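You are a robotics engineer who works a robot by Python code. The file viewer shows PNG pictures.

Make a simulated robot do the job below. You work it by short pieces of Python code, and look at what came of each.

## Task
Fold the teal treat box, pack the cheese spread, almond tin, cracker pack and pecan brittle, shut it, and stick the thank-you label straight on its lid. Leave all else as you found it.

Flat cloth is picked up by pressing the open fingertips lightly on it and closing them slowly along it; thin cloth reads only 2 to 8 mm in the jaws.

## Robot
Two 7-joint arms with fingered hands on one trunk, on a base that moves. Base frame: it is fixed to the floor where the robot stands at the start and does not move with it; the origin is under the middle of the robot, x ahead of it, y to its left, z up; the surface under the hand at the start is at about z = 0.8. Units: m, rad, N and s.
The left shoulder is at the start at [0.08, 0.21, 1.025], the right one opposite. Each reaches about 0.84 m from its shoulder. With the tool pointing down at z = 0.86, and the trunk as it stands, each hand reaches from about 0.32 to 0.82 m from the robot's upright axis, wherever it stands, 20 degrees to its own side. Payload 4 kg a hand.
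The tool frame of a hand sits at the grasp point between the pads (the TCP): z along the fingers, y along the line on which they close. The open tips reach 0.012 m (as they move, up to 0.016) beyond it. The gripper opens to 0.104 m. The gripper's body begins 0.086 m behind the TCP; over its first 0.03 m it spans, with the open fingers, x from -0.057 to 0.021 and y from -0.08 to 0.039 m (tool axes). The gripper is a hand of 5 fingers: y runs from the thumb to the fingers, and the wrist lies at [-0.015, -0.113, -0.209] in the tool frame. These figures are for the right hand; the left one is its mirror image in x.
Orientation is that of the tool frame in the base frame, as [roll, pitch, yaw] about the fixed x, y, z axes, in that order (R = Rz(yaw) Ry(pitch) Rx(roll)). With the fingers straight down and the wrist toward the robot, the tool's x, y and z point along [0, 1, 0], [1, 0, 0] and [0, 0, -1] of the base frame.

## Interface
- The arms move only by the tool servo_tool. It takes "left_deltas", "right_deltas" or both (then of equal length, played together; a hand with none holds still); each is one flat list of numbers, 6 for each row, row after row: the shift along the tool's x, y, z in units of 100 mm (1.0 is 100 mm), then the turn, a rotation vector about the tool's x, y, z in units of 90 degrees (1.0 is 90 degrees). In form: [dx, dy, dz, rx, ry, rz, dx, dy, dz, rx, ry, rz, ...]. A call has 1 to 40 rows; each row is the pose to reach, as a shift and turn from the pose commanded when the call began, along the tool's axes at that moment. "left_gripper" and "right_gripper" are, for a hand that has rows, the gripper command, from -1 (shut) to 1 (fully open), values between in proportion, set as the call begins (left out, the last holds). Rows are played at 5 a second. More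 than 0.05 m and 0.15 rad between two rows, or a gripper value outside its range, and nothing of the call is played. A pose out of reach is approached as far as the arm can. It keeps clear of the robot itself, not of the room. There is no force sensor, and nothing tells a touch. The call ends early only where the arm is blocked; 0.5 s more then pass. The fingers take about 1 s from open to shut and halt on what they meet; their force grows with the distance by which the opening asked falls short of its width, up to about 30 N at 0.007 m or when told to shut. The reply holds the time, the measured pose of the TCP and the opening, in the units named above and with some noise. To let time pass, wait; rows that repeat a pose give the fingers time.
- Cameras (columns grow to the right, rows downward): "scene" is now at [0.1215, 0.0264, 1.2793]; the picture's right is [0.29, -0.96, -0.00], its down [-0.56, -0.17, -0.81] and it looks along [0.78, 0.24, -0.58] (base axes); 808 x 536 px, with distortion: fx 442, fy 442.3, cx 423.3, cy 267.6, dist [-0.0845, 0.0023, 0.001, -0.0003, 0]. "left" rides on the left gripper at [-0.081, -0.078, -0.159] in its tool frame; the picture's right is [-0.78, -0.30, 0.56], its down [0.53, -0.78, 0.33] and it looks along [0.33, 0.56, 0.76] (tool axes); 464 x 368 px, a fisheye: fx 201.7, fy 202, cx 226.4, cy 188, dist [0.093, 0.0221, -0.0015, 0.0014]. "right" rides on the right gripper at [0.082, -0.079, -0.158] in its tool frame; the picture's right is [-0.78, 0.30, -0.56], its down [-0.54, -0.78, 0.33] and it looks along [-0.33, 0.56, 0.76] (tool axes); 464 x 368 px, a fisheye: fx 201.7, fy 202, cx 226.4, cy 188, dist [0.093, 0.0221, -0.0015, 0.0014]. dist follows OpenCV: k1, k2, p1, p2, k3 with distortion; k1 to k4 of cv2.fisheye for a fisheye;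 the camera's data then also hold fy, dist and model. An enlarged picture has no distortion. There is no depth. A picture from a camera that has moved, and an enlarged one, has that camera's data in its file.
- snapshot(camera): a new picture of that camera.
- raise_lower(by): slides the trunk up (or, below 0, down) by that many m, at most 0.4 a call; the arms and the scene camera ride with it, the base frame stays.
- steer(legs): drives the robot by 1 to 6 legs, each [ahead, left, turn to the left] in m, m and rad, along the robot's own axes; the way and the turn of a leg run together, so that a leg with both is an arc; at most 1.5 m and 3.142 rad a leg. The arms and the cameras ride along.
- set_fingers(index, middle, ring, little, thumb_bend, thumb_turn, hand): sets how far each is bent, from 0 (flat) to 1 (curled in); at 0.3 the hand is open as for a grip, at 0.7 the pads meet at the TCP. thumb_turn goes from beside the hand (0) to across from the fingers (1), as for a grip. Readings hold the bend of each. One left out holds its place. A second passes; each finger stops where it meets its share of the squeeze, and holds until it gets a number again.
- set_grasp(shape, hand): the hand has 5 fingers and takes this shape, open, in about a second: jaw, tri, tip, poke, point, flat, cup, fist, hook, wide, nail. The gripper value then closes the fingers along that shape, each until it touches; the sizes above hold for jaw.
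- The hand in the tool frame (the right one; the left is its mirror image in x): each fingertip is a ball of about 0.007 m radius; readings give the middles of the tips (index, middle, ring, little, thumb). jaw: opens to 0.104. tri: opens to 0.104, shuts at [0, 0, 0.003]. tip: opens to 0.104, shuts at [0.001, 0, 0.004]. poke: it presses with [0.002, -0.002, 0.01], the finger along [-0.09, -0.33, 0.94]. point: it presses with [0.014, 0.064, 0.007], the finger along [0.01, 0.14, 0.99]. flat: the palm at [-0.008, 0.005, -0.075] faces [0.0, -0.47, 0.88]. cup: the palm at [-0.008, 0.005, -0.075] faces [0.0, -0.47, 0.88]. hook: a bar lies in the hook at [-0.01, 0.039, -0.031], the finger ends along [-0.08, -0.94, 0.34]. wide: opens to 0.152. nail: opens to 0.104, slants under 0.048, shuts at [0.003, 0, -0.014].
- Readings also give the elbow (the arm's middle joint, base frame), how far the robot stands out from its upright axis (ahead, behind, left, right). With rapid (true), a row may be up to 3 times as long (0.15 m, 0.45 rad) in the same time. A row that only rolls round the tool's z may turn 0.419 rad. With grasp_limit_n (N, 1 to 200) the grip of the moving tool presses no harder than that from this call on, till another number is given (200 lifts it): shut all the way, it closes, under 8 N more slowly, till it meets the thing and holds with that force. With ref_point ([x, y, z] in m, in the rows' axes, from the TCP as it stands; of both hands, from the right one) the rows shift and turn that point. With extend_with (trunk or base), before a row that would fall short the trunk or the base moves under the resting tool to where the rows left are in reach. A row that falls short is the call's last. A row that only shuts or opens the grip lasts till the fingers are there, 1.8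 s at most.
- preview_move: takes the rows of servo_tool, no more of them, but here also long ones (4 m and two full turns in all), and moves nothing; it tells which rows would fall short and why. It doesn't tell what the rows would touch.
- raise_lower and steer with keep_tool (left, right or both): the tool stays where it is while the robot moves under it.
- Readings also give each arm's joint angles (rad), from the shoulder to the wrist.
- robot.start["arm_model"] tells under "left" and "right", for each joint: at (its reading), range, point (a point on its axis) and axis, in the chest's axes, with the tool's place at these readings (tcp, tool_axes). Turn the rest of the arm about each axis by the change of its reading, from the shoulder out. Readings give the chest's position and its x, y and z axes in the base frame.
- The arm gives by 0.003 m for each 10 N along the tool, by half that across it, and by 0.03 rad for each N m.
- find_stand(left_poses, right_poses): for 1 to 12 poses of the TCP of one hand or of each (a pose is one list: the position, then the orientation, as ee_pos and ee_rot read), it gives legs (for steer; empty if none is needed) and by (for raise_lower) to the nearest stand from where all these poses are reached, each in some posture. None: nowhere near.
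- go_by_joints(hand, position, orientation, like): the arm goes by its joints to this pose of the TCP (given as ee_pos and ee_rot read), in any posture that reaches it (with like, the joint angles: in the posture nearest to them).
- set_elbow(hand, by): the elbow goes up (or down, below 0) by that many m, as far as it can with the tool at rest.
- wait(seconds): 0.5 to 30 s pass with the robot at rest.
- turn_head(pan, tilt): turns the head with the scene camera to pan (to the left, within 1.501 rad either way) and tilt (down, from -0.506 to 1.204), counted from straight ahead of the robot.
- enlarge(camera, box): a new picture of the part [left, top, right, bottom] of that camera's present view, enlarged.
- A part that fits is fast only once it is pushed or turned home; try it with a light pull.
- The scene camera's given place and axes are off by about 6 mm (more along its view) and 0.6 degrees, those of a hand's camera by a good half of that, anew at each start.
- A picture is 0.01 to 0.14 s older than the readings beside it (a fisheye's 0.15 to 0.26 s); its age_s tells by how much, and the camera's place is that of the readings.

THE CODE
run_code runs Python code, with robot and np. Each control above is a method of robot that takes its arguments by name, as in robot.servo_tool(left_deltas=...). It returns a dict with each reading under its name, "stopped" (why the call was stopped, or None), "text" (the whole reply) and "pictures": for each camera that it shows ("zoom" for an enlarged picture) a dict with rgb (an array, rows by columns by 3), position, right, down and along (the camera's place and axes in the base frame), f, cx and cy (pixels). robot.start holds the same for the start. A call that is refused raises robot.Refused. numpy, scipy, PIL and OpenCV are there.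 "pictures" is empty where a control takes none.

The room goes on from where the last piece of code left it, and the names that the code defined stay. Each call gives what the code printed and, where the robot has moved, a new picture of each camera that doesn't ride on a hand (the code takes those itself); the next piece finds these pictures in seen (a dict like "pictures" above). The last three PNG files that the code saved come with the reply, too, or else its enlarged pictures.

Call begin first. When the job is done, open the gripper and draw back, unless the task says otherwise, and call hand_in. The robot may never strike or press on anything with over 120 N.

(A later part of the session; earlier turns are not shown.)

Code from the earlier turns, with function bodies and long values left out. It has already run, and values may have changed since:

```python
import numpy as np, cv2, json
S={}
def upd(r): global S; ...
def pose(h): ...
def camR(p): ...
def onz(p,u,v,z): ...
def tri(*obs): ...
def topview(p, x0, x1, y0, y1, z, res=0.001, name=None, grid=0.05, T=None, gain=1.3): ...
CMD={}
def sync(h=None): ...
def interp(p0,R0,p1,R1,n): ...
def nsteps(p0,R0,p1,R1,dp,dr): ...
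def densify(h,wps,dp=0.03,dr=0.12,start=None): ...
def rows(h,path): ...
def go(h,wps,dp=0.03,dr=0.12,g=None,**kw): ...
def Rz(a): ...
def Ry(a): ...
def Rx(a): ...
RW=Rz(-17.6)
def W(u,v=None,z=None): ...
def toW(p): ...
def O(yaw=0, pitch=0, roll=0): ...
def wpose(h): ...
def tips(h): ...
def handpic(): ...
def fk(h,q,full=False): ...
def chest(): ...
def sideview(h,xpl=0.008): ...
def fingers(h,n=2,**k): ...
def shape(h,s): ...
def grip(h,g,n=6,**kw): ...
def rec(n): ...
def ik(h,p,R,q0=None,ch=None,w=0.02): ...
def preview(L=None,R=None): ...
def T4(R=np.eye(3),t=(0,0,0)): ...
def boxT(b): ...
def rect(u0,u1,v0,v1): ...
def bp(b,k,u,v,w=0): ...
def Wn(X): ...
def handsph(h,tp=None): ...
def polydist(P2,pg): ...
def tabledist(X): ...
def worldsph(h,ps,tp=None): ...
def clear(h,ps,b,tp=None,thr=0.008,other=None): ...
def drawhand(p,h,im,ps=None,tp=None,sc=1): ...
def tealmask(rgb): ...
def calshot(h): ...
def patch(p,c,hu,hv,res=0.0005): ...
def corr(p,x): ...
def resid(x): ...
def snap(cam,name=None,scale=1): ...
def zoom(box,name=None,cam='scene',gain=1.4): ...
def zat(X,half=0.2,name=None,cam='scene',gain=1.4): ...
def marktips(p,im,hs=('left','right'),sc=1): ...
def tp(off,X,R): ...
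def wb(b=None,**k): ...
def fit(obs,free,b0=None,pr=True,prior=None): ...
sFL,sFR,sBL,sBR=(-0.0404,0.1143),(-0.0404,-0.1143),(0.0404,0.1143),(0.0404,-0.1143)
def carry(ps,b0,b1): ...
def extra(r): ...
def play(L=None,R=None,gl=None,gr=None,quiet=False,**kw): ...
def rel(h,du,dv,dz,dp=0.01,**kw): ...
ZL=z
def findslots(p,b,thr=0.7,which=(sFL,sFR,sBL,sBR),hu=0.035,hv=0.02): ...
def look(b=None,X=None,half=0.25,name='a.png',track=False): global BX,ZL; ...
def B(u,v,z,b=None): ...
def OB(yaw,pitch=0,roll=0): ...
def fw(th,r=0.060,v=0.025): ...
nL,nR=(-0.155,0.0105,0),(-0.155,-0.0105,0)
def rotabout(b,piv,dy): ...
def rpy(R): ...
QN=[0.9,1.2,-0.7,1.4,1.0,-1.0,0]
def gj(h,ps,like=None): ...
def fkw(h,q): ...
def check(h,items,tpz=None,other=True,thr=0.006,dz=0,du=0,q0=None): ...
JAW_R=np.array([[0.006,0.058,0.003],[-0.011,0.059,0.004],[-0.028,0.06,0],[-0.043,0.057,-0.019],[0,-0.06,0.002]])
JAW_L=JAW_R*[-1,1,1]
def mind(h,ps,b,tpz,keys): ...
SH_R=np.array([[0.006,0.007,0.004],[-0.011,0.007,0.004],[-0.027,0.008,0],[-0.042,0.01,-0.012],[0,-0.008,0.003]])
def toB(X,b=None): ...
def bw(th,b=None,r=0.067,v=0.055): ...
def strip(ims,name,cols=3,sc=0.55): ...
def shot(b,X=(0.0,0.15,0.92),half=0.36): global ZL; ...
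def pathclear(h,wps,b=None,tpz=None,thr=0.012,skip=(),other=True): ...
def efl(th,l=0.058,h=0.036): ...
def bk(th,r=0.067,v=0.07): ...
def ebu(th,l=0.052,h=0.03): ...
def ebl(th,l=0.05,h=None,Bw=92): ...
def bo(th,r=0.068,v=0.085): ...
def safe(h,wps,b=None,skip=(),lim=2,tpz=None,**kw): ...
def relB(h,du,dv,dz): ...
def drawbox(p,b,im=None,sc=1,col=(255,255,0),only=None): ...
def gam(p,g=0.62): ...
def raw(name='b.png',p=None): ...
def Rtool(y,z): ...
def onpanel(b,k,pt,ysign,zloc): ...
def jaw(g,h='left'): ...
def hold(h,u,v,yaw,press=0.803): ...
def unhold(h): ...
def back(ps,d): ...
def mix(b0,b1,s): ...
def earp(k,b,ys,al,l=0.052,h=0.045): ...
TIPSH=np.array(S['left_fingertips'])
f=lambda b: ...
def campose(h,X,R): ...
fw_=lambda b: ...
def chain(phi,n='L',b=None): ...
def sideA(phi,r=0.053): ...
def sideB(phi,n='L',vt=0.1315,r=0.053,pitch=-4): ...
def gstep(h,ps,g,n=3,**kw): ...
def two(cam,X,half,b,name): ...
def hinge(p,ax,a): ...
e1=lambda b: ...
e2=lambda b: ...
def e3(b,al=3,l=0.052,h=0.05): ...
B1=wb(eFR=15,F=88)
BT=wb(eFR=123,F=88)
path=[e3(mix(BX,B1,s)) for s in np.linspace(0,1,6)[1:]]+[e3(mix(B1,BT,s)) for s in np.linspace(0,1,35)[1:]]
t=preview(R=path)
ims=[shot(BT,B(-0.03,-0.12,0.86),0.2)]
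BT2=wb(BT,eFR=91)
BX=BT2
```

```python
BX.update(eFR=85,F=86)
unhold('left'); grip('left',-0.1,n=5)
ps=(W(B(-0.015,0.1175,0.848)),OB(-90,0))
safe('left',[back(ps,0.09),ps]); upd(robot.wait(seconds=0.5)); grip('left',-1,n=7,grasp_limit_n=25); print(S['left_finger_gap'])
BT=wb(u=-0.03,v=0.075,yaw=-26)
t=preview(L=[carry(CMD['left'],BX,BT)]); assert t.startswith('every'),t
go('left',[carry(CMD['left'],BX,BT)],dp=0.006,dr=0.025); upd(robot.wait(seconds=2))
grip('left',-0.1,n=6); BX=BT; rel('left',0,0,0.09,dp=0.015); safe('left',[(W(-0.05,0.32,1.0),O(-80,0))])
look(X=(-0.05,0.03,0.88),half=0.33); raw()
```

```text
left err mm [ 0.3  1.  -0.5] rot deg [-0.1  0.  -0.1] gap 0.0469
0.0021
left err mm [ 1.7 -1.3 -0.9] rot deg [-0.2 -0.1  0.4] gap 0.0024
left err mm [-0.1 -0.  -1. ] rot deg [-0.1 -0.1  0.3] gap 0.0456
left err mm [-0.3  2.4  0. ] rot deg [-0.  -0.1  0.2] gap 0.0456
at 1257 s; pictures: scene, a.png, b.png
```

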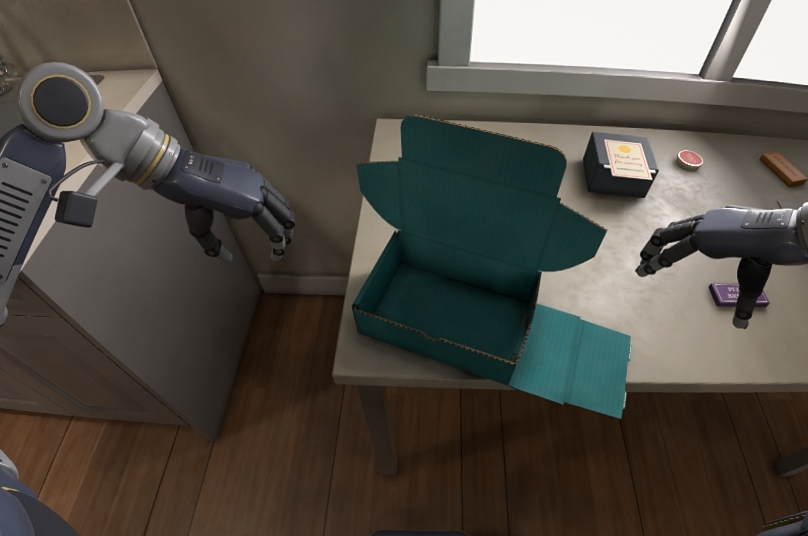

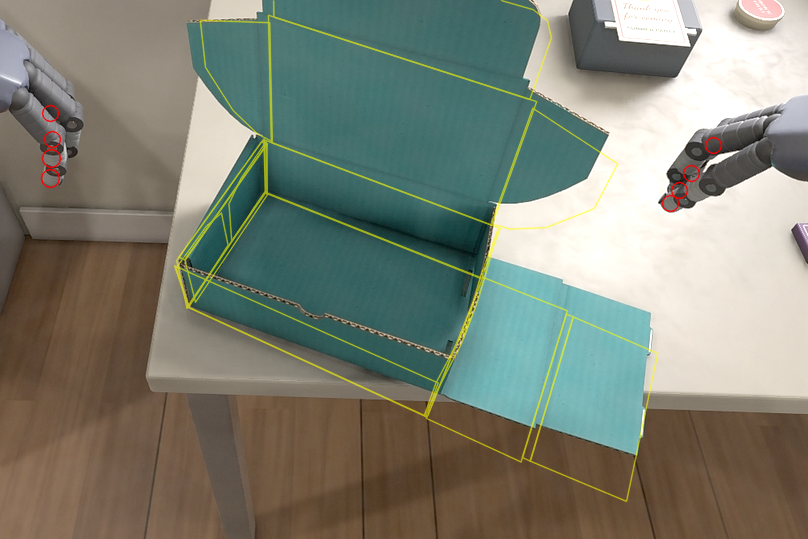

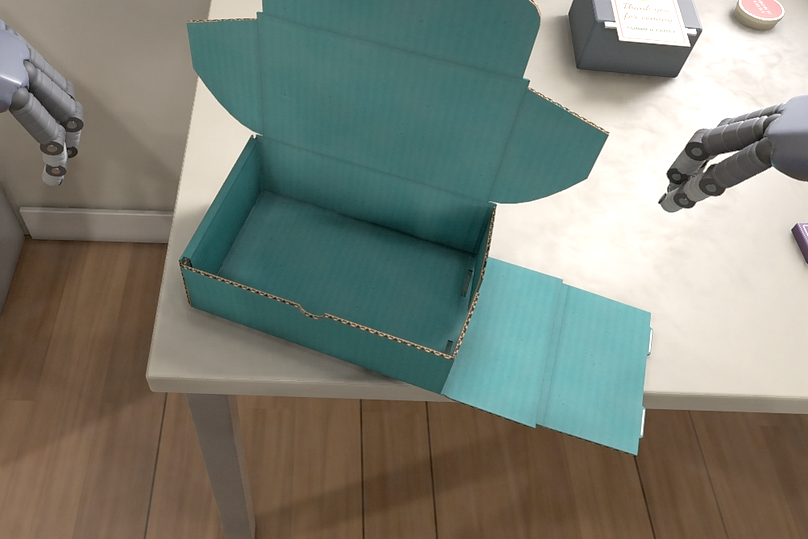

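```python
BX=fit([(ZL,'base',sBR,(467,283)),(ZL,'bR',(0.071,-0.283),(651,314)),(ZL,'bR',(-0.071,-0.283),(637,453)),(ZL,'sR',(-0.078,-0.2),(534,426)),(ZL,'sR',(0.078,-0.2),(563,280)),(ZL,'lid',(0.304,0.11,0),(259,12)),(ZL,'lid',(0.304,-0.11,0),(529,80)),(ZL,'wR',(0.273,-0.179,0),(608,133)),(ZL,'wL',(0.273,0.179,0),(188,23)),(ZL,'F',nL,(299,306)),(ZL,'F',nR,(326,315)),(ZL,'F',(-0.155,-0.1175,0),(453,358)),(ZL,'B',(0.155,-0.1175,0),(493,203)),(ZL,'sL',(-0.078,0.2,0),(180,260))],['u','v','yaw','B','lid','F','wR'],wb(yaw=-21))
print('edge',[toW(onz(ZL,u,v,0.8)) for u,v in [(150,377),(400,385),(700,395)]])
def sideAR(phi,r=0.053):
    return tp(JAW_R[0],bp(chain(phi,'R'),'bR',np.interp(phi,[15,60],[-0.058,-0.022]),-(0.2065+r),-0.0095),OB(np.interp(phi,[0,60,130],[42,60,90]),np.interp(phi,[0,60,110,150,190],[-58,-55,-38,-18,-3])))
check('right',[(p,sideAR(p),chain(max(p,0),'R')) for p in (-12,0,10,20,40,60,80,100,150,200)],JAW_R,q0=QN,thr=0.02,other=None)
check('left',[(0,(W(B(-0.01,0.03,0.813)),OB(-80)),BX)],JAW_L,thr=0.02,other=worldsph('right',sideAR(200),JAW_R))
```

```text
{'u': -0.0164, 'v': 0.0721, 'yaw': -20.5195, 'B': 88.2844, 'lid': 2.1426, 'F': 86.6214, 'wR': 0.9024} res [-1. -0.  1. -1.  2.  3.  1.  2. -0. -1. -3. -0. -1. -1.  1.  0. -2. -2. -0. -0. -3. -1.  0.  0.  2.  0.  1. -1.]
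edge [array([-0.116 ,  0.2407,  0.8   ]), array([-0.1214,  0.0219,  0.8   ]), array([-0.1282, -0.2375,  0.8   ])]
-12 ik 0.000 [ 1.5 -0.2 -0.   1.2  1.5 -1.9 -2.2] elb [-0.42 -0.01  0.89] {'m-bR': -2, 'i-bR': 12, 'r-bR': 12, 'r-table': 16}
0 ik 0.000 [ 1.4 -0.3  0.   1.3  1.5 -1.9 -2.1] elb [-0.43  0.    0.89] {'m-bR': -6, 'l-bR': 17, 'i-bR': -7, 'r-bR': -2, 'r-table': 18}
10 ik 0.000 [ 1.4 -0.2  0.1  1.4  1.5 -1.9 -2. ] elb [-0.44 -0.    0.89] {'m-bR': -8, 'l-bR': 18, 'i-bR': -7, 'r-bR': 1}
20 ik 0.000 [ 1.4 -0.2  0.   1.5  1.5 -1.9 -1.9] elb [-0.44 -0.01  0.89] {'m-bR': -4, 'i-bR': -7, 'r-bR': 5}
40 ik 0.000 [ 1.3 -0.2 -0.1  1.6  1.6 -1.9 -1.7] elb [-0.44 -0.02  0.88] {'m-bR': 3, 'i-bR': 1, 'r-bR': 12}
60 ik 0.000 [ 1.3 -0.1 -0.2  1.7  1.6 -1.8 -1.6] elb [-0.44 -0.04  0.88] {'m-bR': 7, 'i-bR': 1, 'r-bR': 15}
80 ik 0.000 [ 1.2 -0.1 -0.3  1.8  1.5 -1.8 -1.4] elb [-0.44 -0.06  0.87] {'m-bR': 6, 'i-bR': 1, 'r-bR': 13}
100 ik 0.000 [ 1.2  0.1 -0.4  1.8  1.4 -1.7 -1.3] elb [-0.43 -0.1   0.87] {'m-bR': 3, 'i-bR': 1, 'r-bR': 10}
150 ik 0.000 [ 1.   0.5 -0.8  1.8  1.3 -1.7 -0.9] elb [-0.37 -0.21  0.9 ] {'m-bR': 0, 'i-bR': 1, 'r-bR': 4}
200 ik 0.000 [ 1.   0.6 -1.1  1.8  1.2 -1.6 -0.7] elb [-0.34 -0.25  0.93] {'m-bR': 0, 'i-bR': 1, 'r-bR': 5}
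0 ik 0.000 [ 0.3  0.9 -1.2  1.2  1.4 -1.3 -1.1] elb [-0.2   0.41  0.99] {'m-base': -1, 't-base': 0, 'i-base': 0, 'r-base': 3, 't-eFL': 19, 't-bL': 12, 'm-table': 2, 't-table': 3, 'i-table': 3, 'r-table': 6, 'm-other.r': 23}
at 1257 s; pictures: none, as the robot has not moved
```

```python
r=upd(robot.steer(legs=[[-0.05,0.01,0]])); upd(robot.wait(seconds=0.5)); sync(); print(extra(r),toW(S['chest position']))
hold('left',-0.01,0.028,-82); print(toB(tips('left')))
grip('right',1.0,n=6)
p0=sideAR(-12); p1=(p0[0]+RW@np.array([-0.06,-0.03,0.0]),p0[1]); p2=(p1[0]+np.array([0,0,0.13]),p1[1])
safe('right',[(W(-0.2,-0.22,1.0),OB(50,-15)),p2,p1,p0],lim=-3); print(S['right_joint angles']); ims=[shot(BX,B(0.0,-0.15,0.86),0.25)]
go('right',[sideAR(p) for p in range(-9,61,3)],dp=0.012); ims.append(shot(chain(60,'R'),B(0.0,-0.15,0.86),0.25))
strip(ims,'a.png',2,0.8)
```

```text
[] [-0.5474  0.1248  1.1741]
clear {'t-bL': (12, 23)}
left err mm [2.1 0.7 8.7] rot deg [-1.5 -0.2  0.1] gap 0.0969
[[-0.0058 -0.0289  0.8106]
 [ 0.0096 -0.0261  0.8103]
 [ 0.0273 -0.0244  0.8122]
 [ 0.0415 -0.0184  0.8323]
 [-0.0166  0.0899  0.8086]]
clear {'m-bR': (-2, 30)}
right err mm [ 0.4 -0.8 -0.2] rot deg [0.2 0.1 0. ] gap 0.104
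[1.375, -0.168, -0.105, 1.155, 1.592, -1.667, -2.143]
right err mm [ 0.7 -2.5  0.2] rot deg [ 0.1 -0.3  0. ] gap 0.102
at 1287 s; pictures: scene, a.png
```

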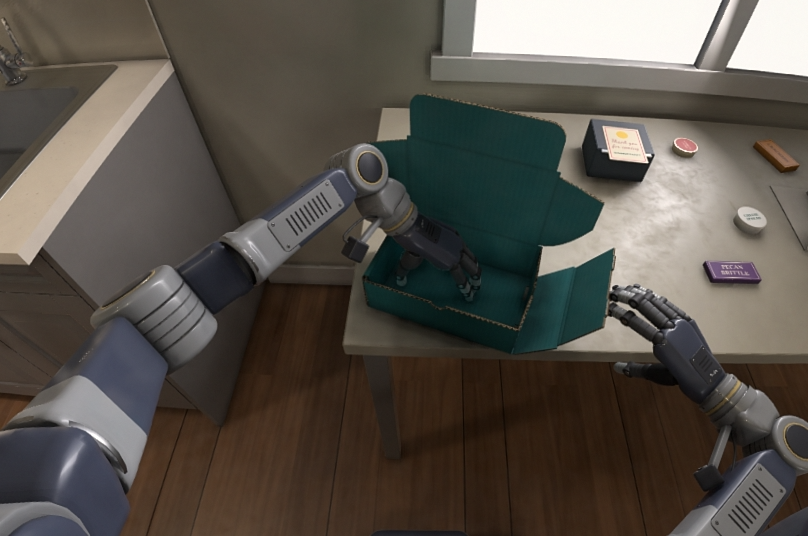

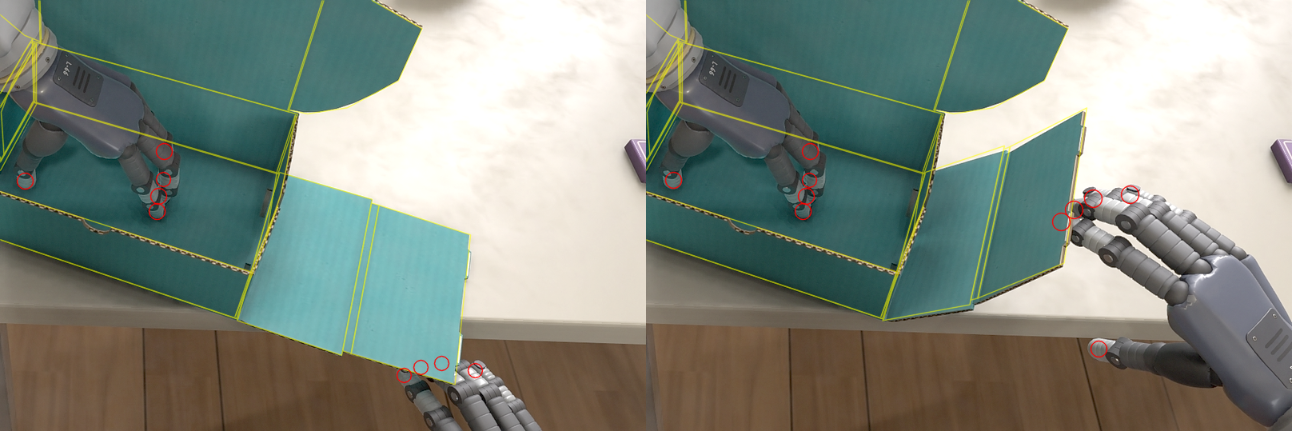

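```python
for k in ('little','ring','middle','index'): fingers('left',1,**{k:0.62})
upd(robot.wait(seconds=1)); print(toB(tips('left')),S['left_bend'],pose('left')[0]-CMD['left'][0])
for p in (150,180,200,220,240): print(p,{k:v for k,v in clear('left',pose('left'),chain(p,'R'),thr=0.02,other=worldsph('right',sideAR(p))).items() if 'R' in k or 'other' in k})
look(chain(60,'R'),B(0,-0.05,0.86),0.25)
```

```text
[[-0.0101 -0.0168  0.8078]
 [ 0.0066 -0.0089  0.8123]
 [ 0.0212  0.0119  0.8145]
 [ 0.037   0.0117  0.827 ]
 [-0.0175  0.0796  0.8101]] [0.4, 0.48, 0.62, 0.62, 0.37, 0.98] [-0.0013 -0.004   0.0109]
150 {}
180 {'m-bR': 18}
200 {'m-bR': 6, 'i-bR': 15, 'm-other.r': 26}
220 {'m-bR': 15, 'm-other.r': 21}
240 {'m-other.r': 29}
at 1295 s; pictures: scene, a.png
```

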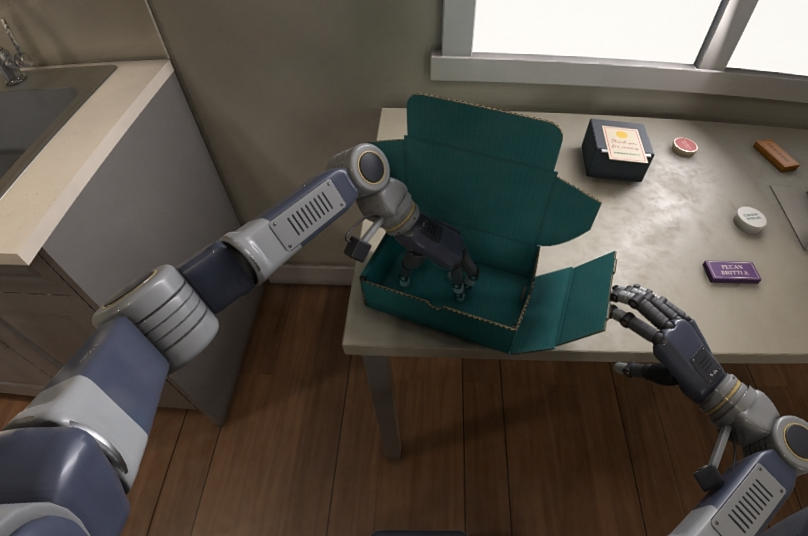

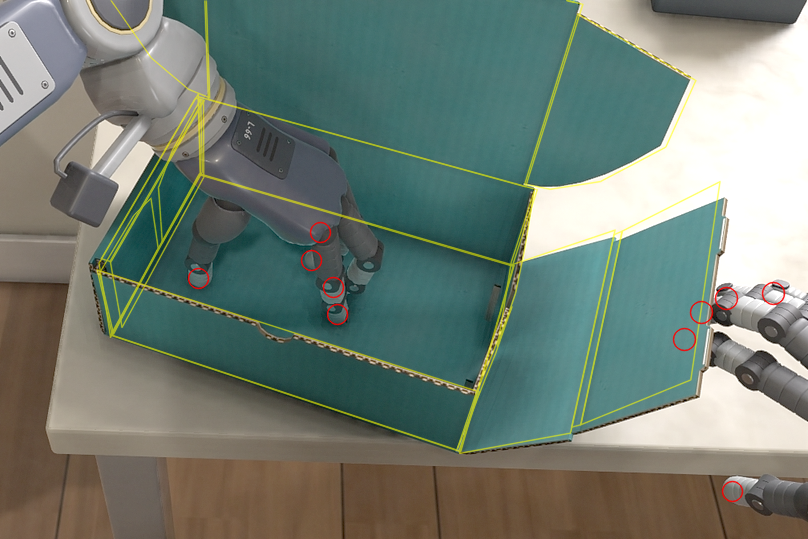

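```python
rel('left',0,0,0.008,dp=0.003); fingers('left',2,index=0.6,middle=0.6); print(toB(tips('left')),S['left_bend'])
rel('left',0,0,-0.007,dp=0.003); print(toB(tips('left')))
for p in (180,200,220): print(p,{k:v for k,v in clear('left',pose('left'),chain(p,'R'),thr=0.03,other=worldsph('right',sideAR(p))).items() if 'R' in k or 'other' in k})
look(chain(60,'R'),B(0,-0.05,0.86),0.25); raw()
```

```text
left err mm [ 0.1 -0.9  5.3] rot deg [-1.   0.1  0.1] gap 0.0756
[[-0.0132 -0.0092  0.8089]
 [ 0.0033  0.0112  0.8113]
 [ 0.0191  0.0159  0.8157]
 [ 0.0333  0.0153  0.8275]
 [-0.0193  0.0828  0.812 ]] [0.44, 0.6, 0.62, 0.62, 0.37, 0.98]
left err mm [-0.8 -0.2 10.9] rot deg [-1.8  0.2 -0.1] gap 0.0761
[[-0.0134 -0.0097  0.809 ]
 [ 0.0033  0.0104  0.8111]
 [ 0.0191  0.0152  0.8155]
 [ 0.0333  0.0148  0.8275]
 [-0.0194  0.0819  0.8104]]
180 {'m-bR': 25, 'i-bR': 26, 'r-bR': 30}
200 {'m-bR': 19, 'i-bR': 19, 'r-bR': 24}
220 {'m-bR': 27, 'i-bR': 27}
at 1299 s; pictures: scene, a.png, b.png
```

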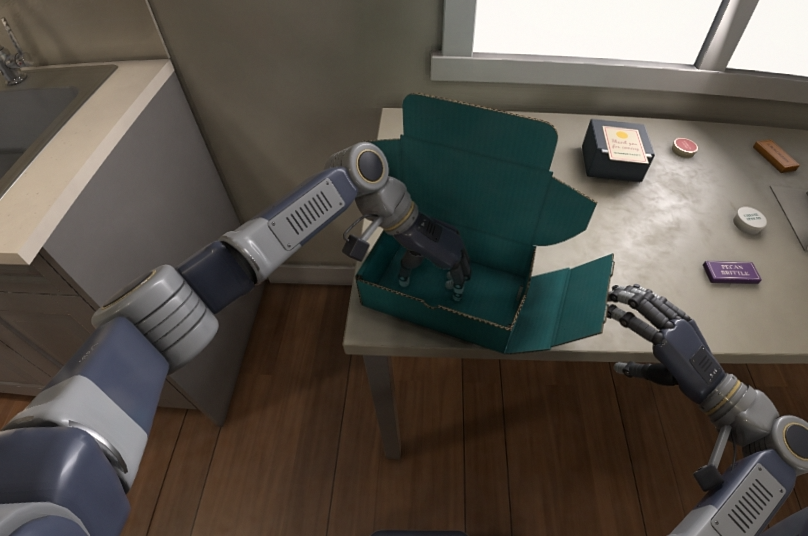

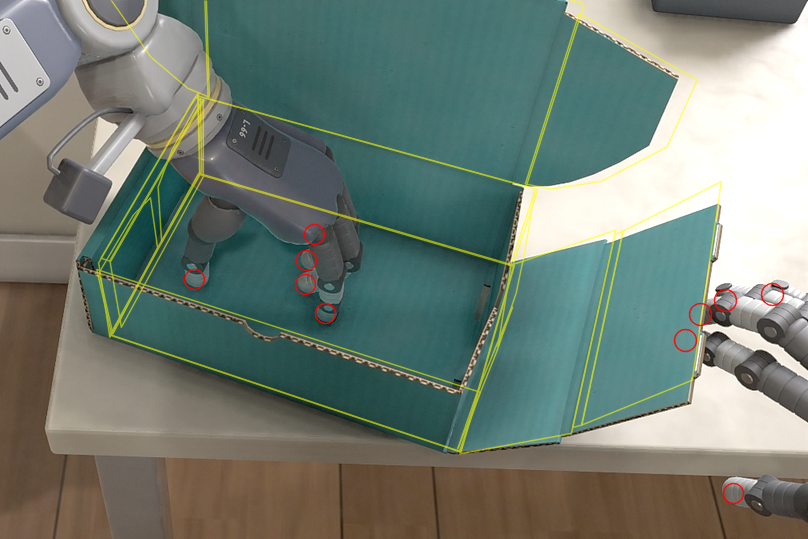

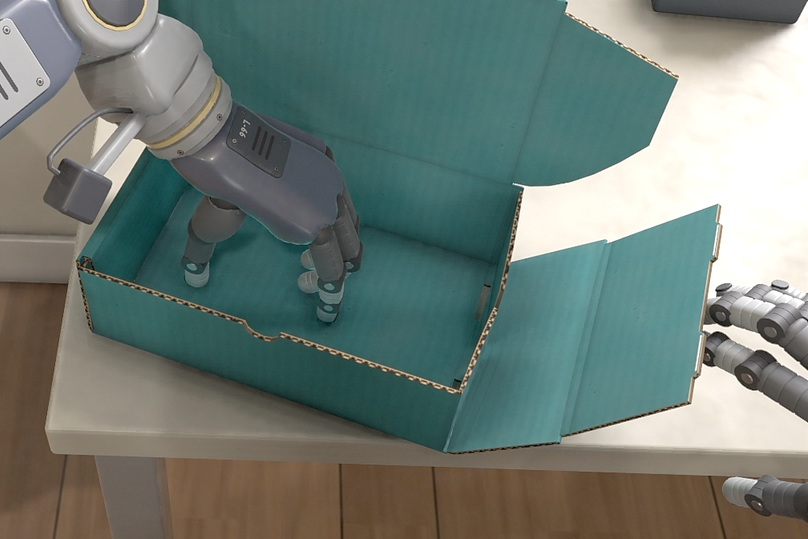

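```python
bb=fit([(ZL,'base',sBR,(482,303)),(ZL,'bR',(0.071,-0.283),(718,205)),(ZL,'bR',(-0.071,-0.283),(689,402)),(ZL,'sR',(-0.078,-0.2),(559,441)),(ZL,'sR',(0.078,-0.2),(606,241)),(ZL,'wR',(0.273,-0.179,0),(677,78)),(ZL,'F',nL,(245,322)),(ZL,'F',nR,(281,335)),(ZL,'F',(-0.155,-0.1175,0),(461,393)),(ZL,'B',(0.155,-0.1175,0),(521,186)),(ZL,'sL',(-0.078,0.2,0),(78,261)),(ZL,'base',(-0.078,0.121,-0.0015),(91,332)),(ZL,'base',(-0.078,-0.1185,-0.0015),(447,452))],['u','v','yaw','sR','bR','F'],chain(60,'R'))
BX.update(u=bb['u'],v=bb['v'],yaw=bb['yaw'],F=bb['F']); ims=[]
go('right',[sideAR(p,0.05) for p in range(57,112,3)],dp=0.012); ims.append(shot(chain(111,'R'),B(0.0,-0.1,0.88),0.2))
go('right',[sideAR(p,0.052) for p in range(114,151,3)],dp=0.012); ims.append(shot(chain(150,'R'),B(0.0,-0.1,0.88),0.2))
strip(ims,'a.png',2,0.8)
```

```text
{'u': -0.0158, 'v': 0.0826, 'yaw': -20.8068, 'sR': 42.6092, 'bR': 6.0172, 'F': 87.1081} res [-1.  0.  3. -4.  2. -2.  1.  1.  1. -2.  1.  0. -1.  0. -3. -2. -2. -0.  1.  2.  1. -1. -1.  4. -6.  3.]
right err mm [ 0.6  0.2 -1.1] rot deg [ 0.1 -0.3  0.2] gap 0.1041
right err mm [ 0.8 -1.9  0.6] rot deg [ 0.4 -0.4  0. ] gap 0.1019
at 1307 s; pictures: scene, a.png
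```

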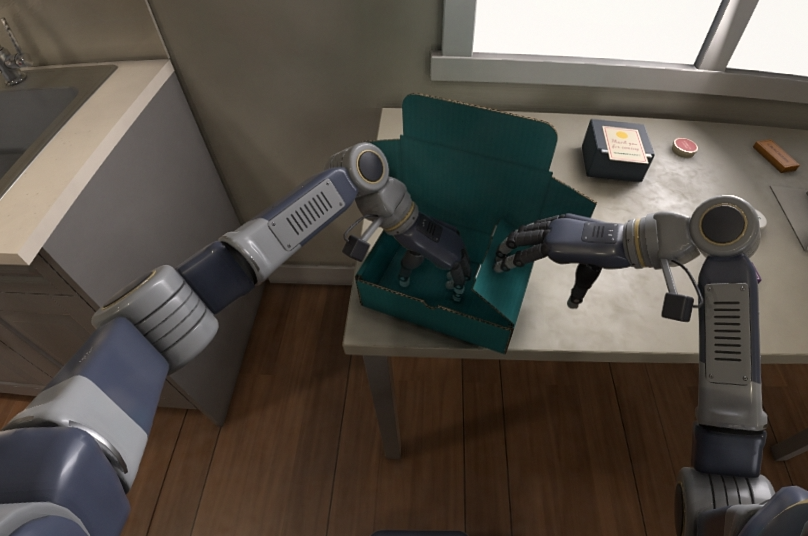

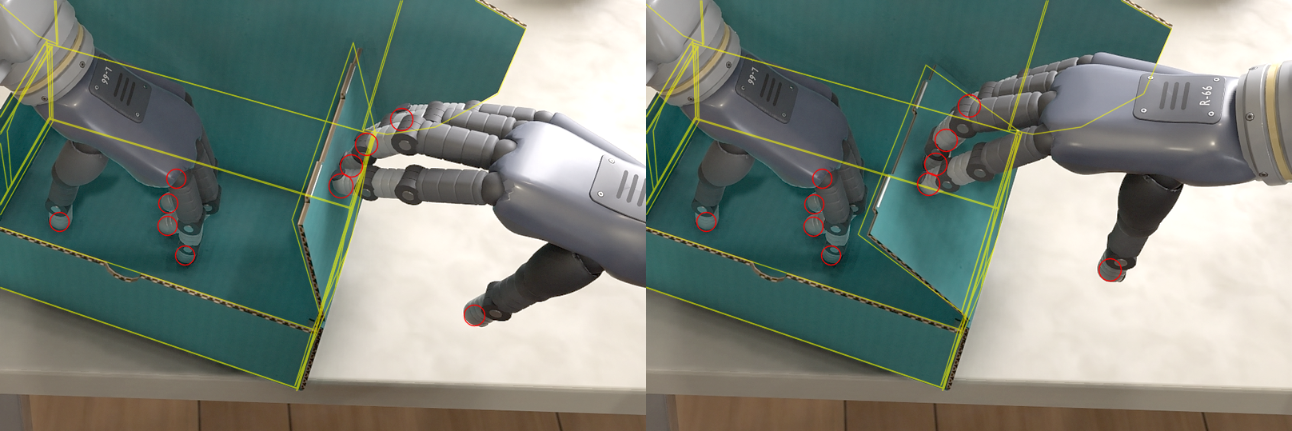

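```python
ims=[]
go('right',[sideAR(p,0.053) for p in range(153,196,3)],dp=0.012); ims.append(shot(chain(195,'R'),B(0.0,-0.1,0.86),0.17))
for vt in (0.166,0.156,0.146,0.138,0.132):
    ps,g=sideB(196,'R',vt=vt); gstep('right',ps,g,2,grasp_limit_n=25)
for phi in range(200,229,4):
    ps,g=sideB(phi,'R',vt=0.1295,r=0.055); gstep('right',ps,g)
print(toB(tips('right'))); ims.append(shot(chain(228,'R'),B(0.0,-0.1,0.86),0.17)); strip(ims,'a.png',2,0.8)
two('left',B(0.0,-0.09,0.85),0.1,chain(225,'R'),'b.png');
```

```text
right err mm [0.6 0.3 2.1] rot deg [ 0.5 -0.4 -0. ] gap 0.1019
[[-0.0226 -0.0708  0.8535]
 [-0.0053 -0.0704  0.8544]
 [ 0.0102 -0.07    0.8578]
 [ 0.0251 -0.0694  0.8703]
 [-0.0167 -0.1306  0.8492]]
at 1324 s; pictures: scene, a.png, b.png
```

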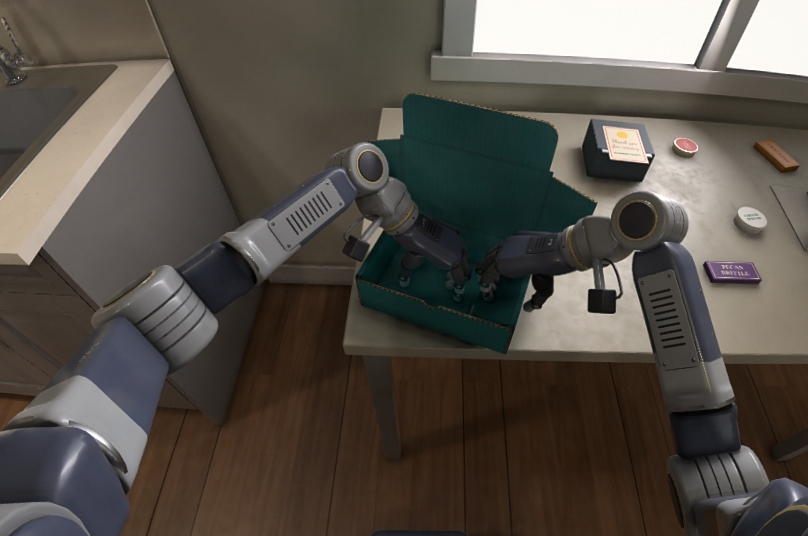

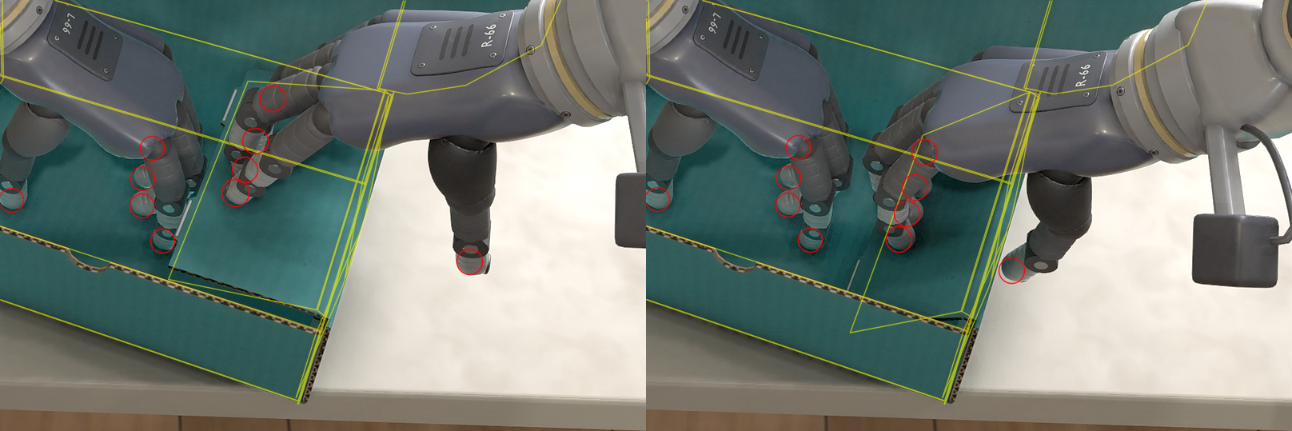

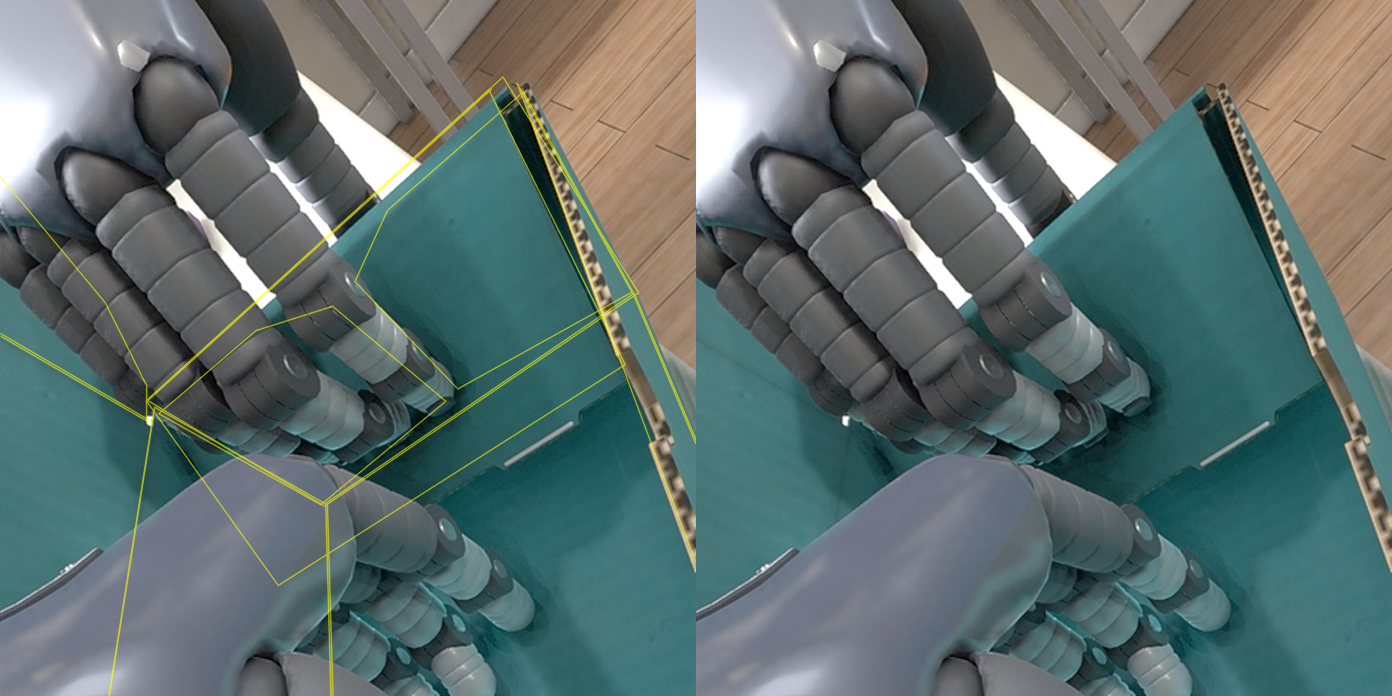

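```python
for phi in list(range(232,269,4))+[271]:
    ps,g=sideB(phi,'R',vt=0.1295,r=0.058); gstep('right',ps,g)
print(toB(tips('right')),S['right_finger_gap']); two('left',B(0.0,-0.11,0.82),0.07,chain(270,'R'),'a.png')
grip('right',-1,n=8,grasp_limit_n=200); upd(robot.wait(seconds=1.5)); print(toB(tips('right')),S['right_finger_gap']); two('left',B(0.0,-0.11,0.82),0.07,chain(270,'R'),'b.png');
```

```text
[[-0.0222 -0.0944  0.8333]
 [-0.0051 -0.0947  0.8339]
 [ 0.0121 -0.0951  0.8364]
 [ 0.0271 -0.0983  0.8487]
 [-0.016  -0.1273  0.832 ]] 0.0213
[[-0.022  -0.0995  0.832 ]
 [-0.0047 -0.0988  0.8337]
 [ 0.0117 -0.0992  0.836 ]
 [ 0.0264 -0.1029  0.8472]
 [-0.0149 -0.1265  0.8317]] 0.0198
at 1340 s; pictures: scene, a.png, b.png
```

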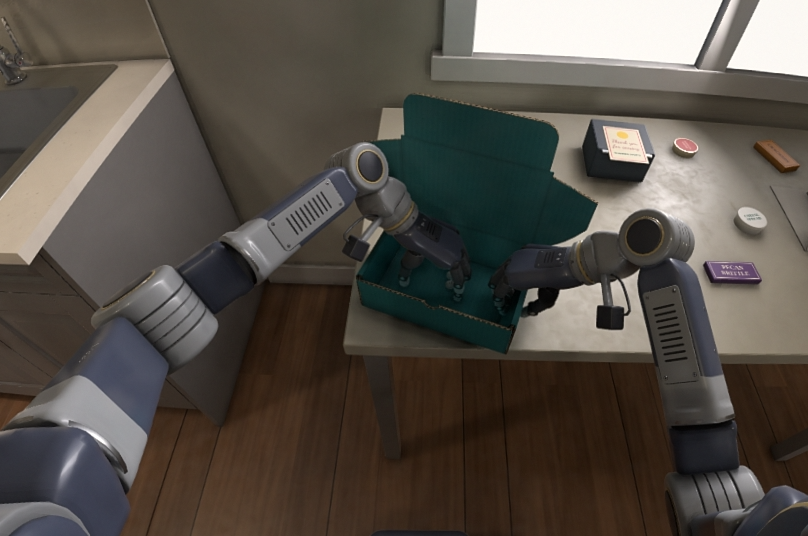

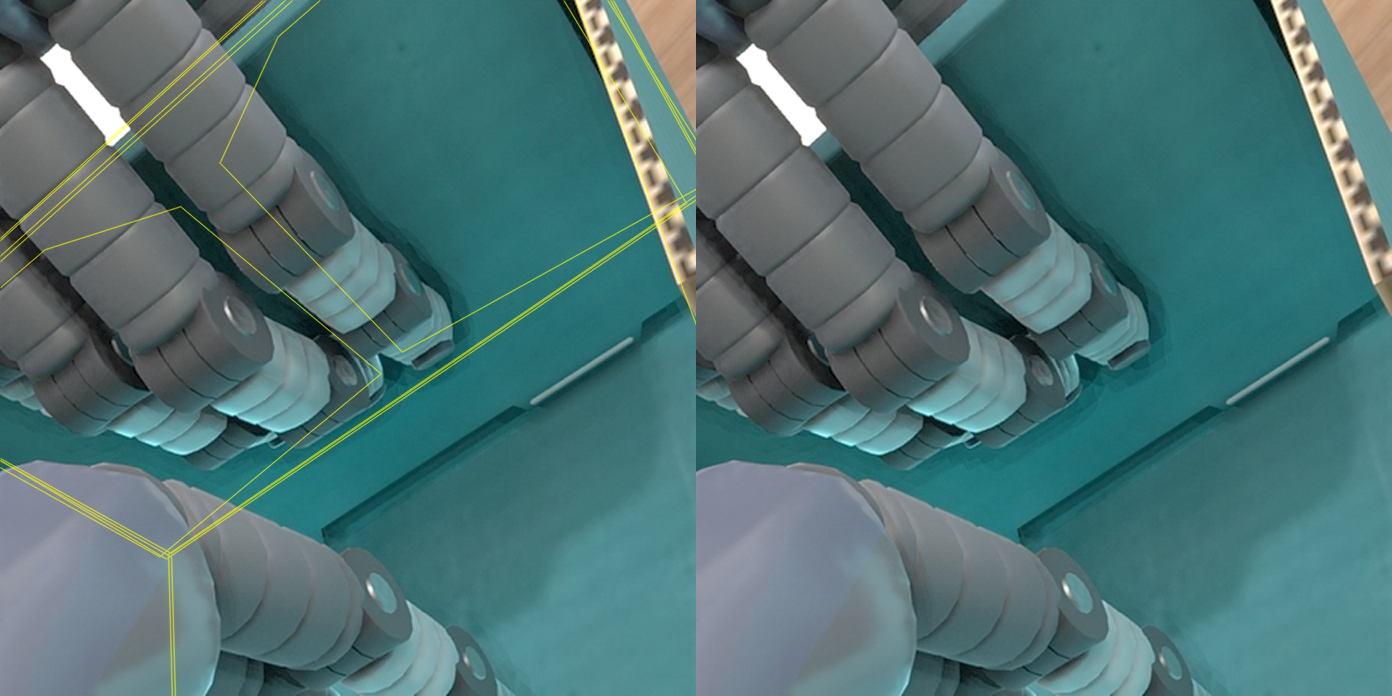

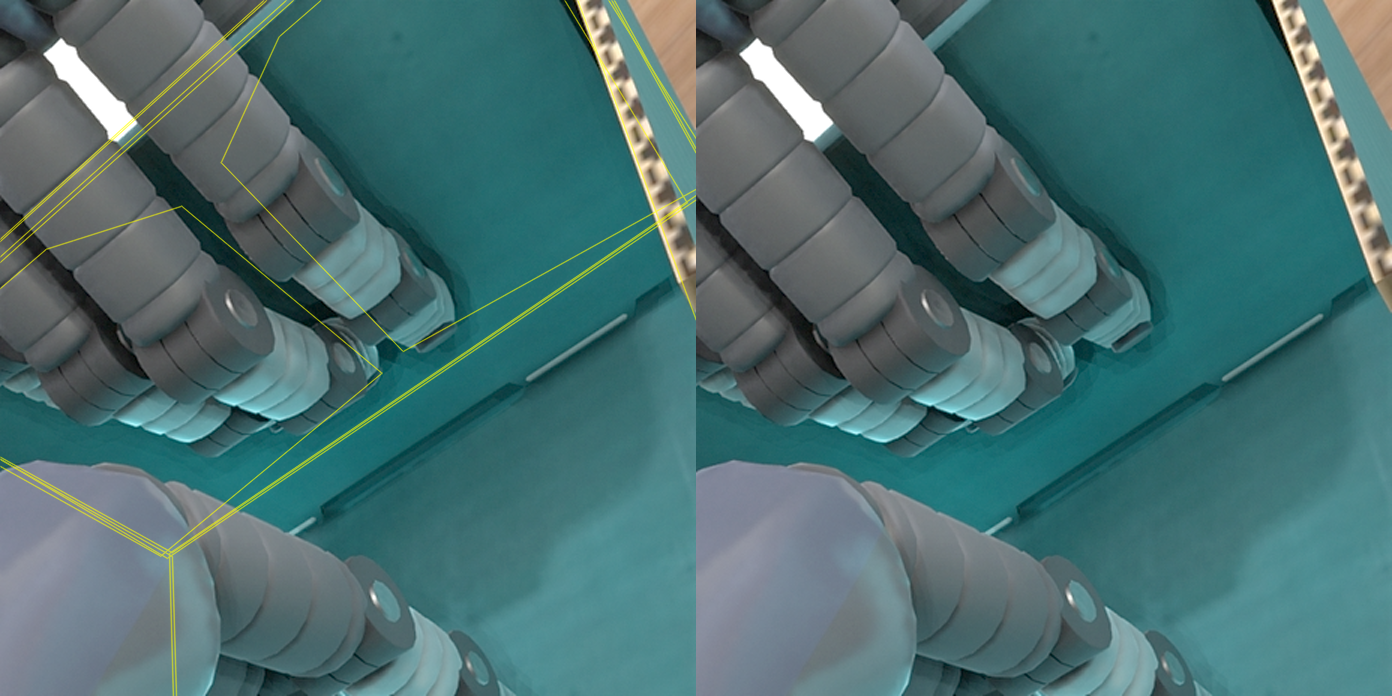

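```python
print(RW.T@(pose('right')[0]-CMD['right'][0]))
for i in range(3):
    rel('right',0,0,0.002,dp=0.001); upd(robot.wait(seconds=1.5)); print(S['right_finger_gap'],toB(tips('right'))[[0,4]].ravel())
    if S['right_finger_gap']<0.011: break
two('left',B(0.0,-0.11,0.82),0.07,chain(270,'R'),'b.png');
```

```text
[0.0012 0.0005 0.0052]
right err mm [0.9 0.6 3.8] rot deg [ 0.3 -0.4 -0. ] gap 0.0183
0.0156 [-0.0215 -0.1019  0.8331 -0.0151 -0.1278  0.8318]
right err mm [-0.2 -2.8  0.3] rot deg [ 0.1  0.  -0.1] gap 0.0128
0.0097 [-0.0248 -0.1086  0.8311 -0.0149 -0.126   0.831 ]
at 1345 s; pictures: scene, b.png
```

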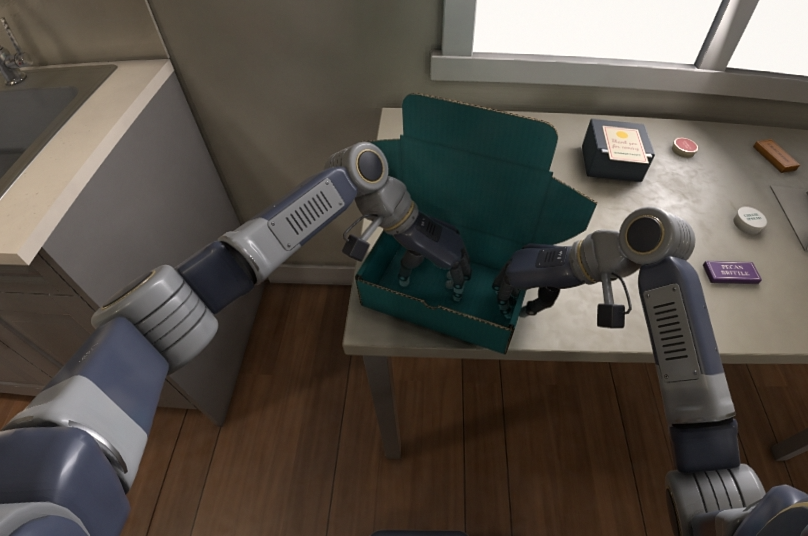

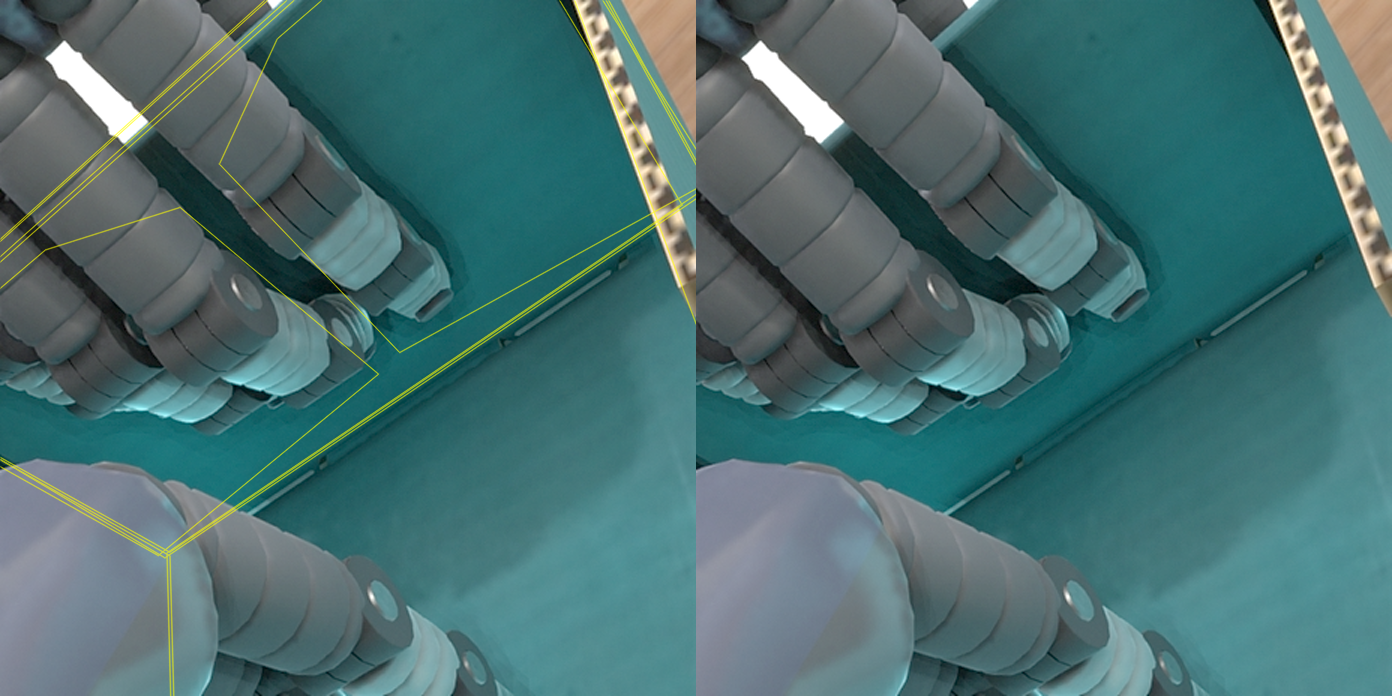

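```python
upd(robot.wait(seconds=2)); rel('right',0,0,-0.003,dp=0.001); upd(robot.wait(seconds=1.5)); print(S['right_finger_gap'])
gstep('right',CMD['right'],-0.65,5); gstep('right',CMD['right'],-0.3,5); upd(robot.wait(seconds=1))
BX=chain(270,'R'); BX.update(eFR=90,eBR=90)
rel('right',0,0,0.10,dp=0.015); safe('right',[(W(-0.12,-0.2,1.02),O(50,0))])
two('left',B(0.0,-0.11,0.82),0.08,BX,'b.png')
look(X=(-0.02,0.08,0.88),half=0.3)
```

```text
right err mm [-0.3 -1.5  3.8] rot deg [ 0.1 -0.1  0.1] gap 0.0099
0.0099
right err mm [-0.1 -2.  -0.3] rot deg [-0.1 -0.1 -0.1] gap 0.0355
right err mm [-1.5  0.5  0. ] rot deg [ 0.1  0.1 -0. ] gap 0.0355
at 1359 s; pictures: scene, b.png, a.png
```

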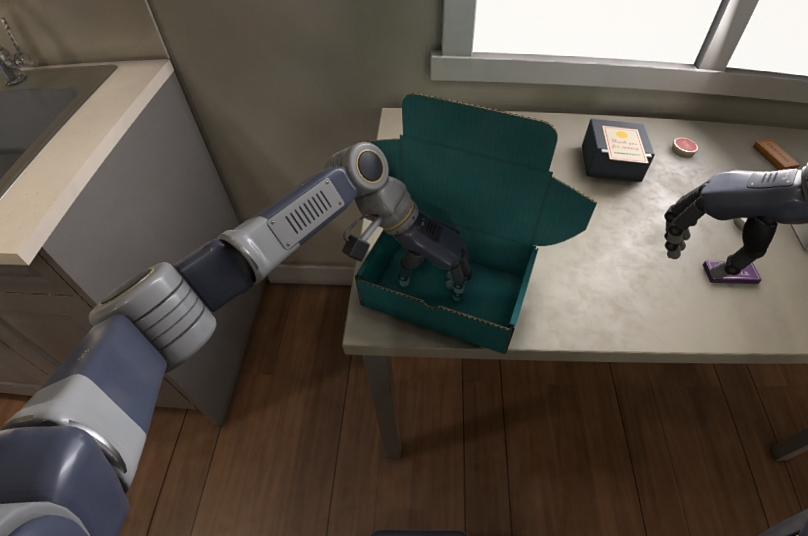

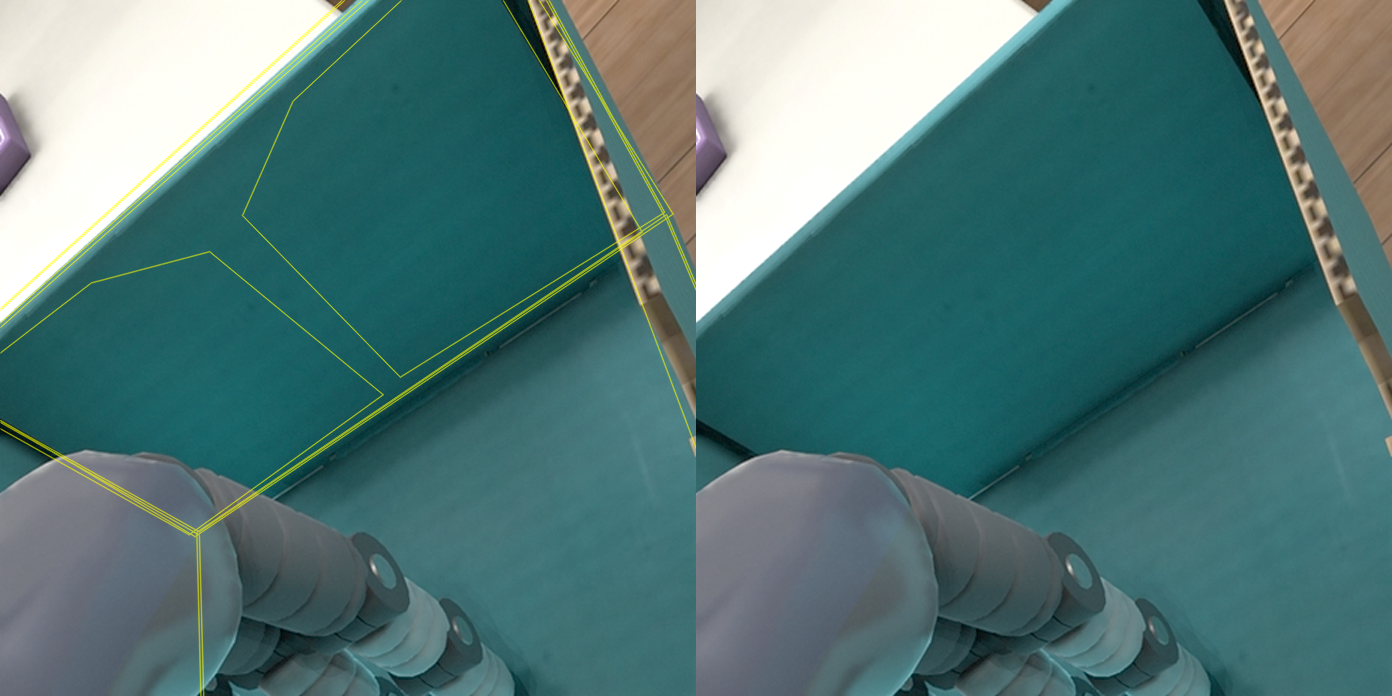

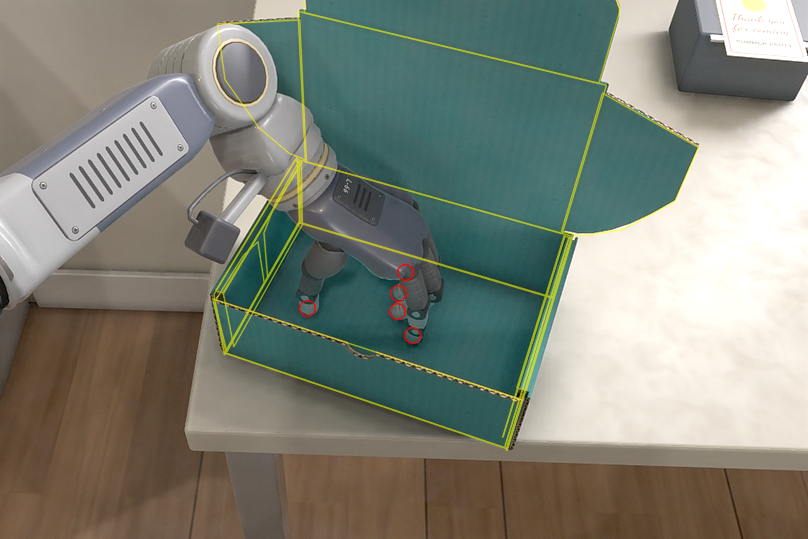

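```python
unhold('left'); safe('left',[(W(-0.08,0.33,1.02),O(-55,0))]); shape('left','jaw')
grip('right',-0.1,n=5)
ps=(W(B(-0.015,-0.1165,0.848)),OB(90,0))
safe('right',[back(ps,0.09),ps]); upd(robot.wait(seconds=0.5)); grip('right',-1,n=7,grasp_limit_n=25); print(S['right_finger_gap'])
BT=wb(u=0.02,v=-0.02,yaw=2)
t=preview(R=[carry(CMD['right'],BX,BT)]); assert t.startswith('every'),t
go('right',[carry(CMD['right'],BX,BT)],dp=0.006,dr=0.025); upd(robot.wait(seconds=2))
grip('right',-0.1,n=6); BX=BT; rel('right',0,0,0.09,dp=0.015); safe('right',[(W(-0.10,-0.25,1.05),O(50,0))])
r=upd(robot.raise_lower(by=0.08)); r=upd(robot.steer(legs=[[0.03,-0.25,0]])); upd(robot.wait(seconds=0.5)); sync(); print(extra(r),toW(S['chest position']),S['robot x, y, heading'],S['stands out'])
upd(robot.turn_head(pan=-0.15,tilt=0.8))
look(X=(0.02,-0.02,0.88),half=0.33); raw()
```

```text
left err mm [-2.2  0.7 -0.9] rot deg [-0.   0.1  0.2] gap 0.0763
right err mm [1.1 0.4 1.3] rot deg [-0.   0.1 -0.2] gap 0.0446
0.0001
right err mm [-1.2  0.7  1.3] rot deg [ 0.4  0.1 -0.2] gap 0.0001
right err mm [ 2.4  1.7 -0.7] rot deg [ 0.3  0.1 -0.2] gap 0.0476
right err mm [ 0.9 -0.1  0.1] rot deg [-0.2  0.1  0.2] gap 0.0476
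[] [-0.516  -0.1213  1.2526] [0.3354, 0.2301, -0.304] [0.544, 0.27, 0.533, 0.543]
at 1396 s; pictures: scene, a.png, b.png
```

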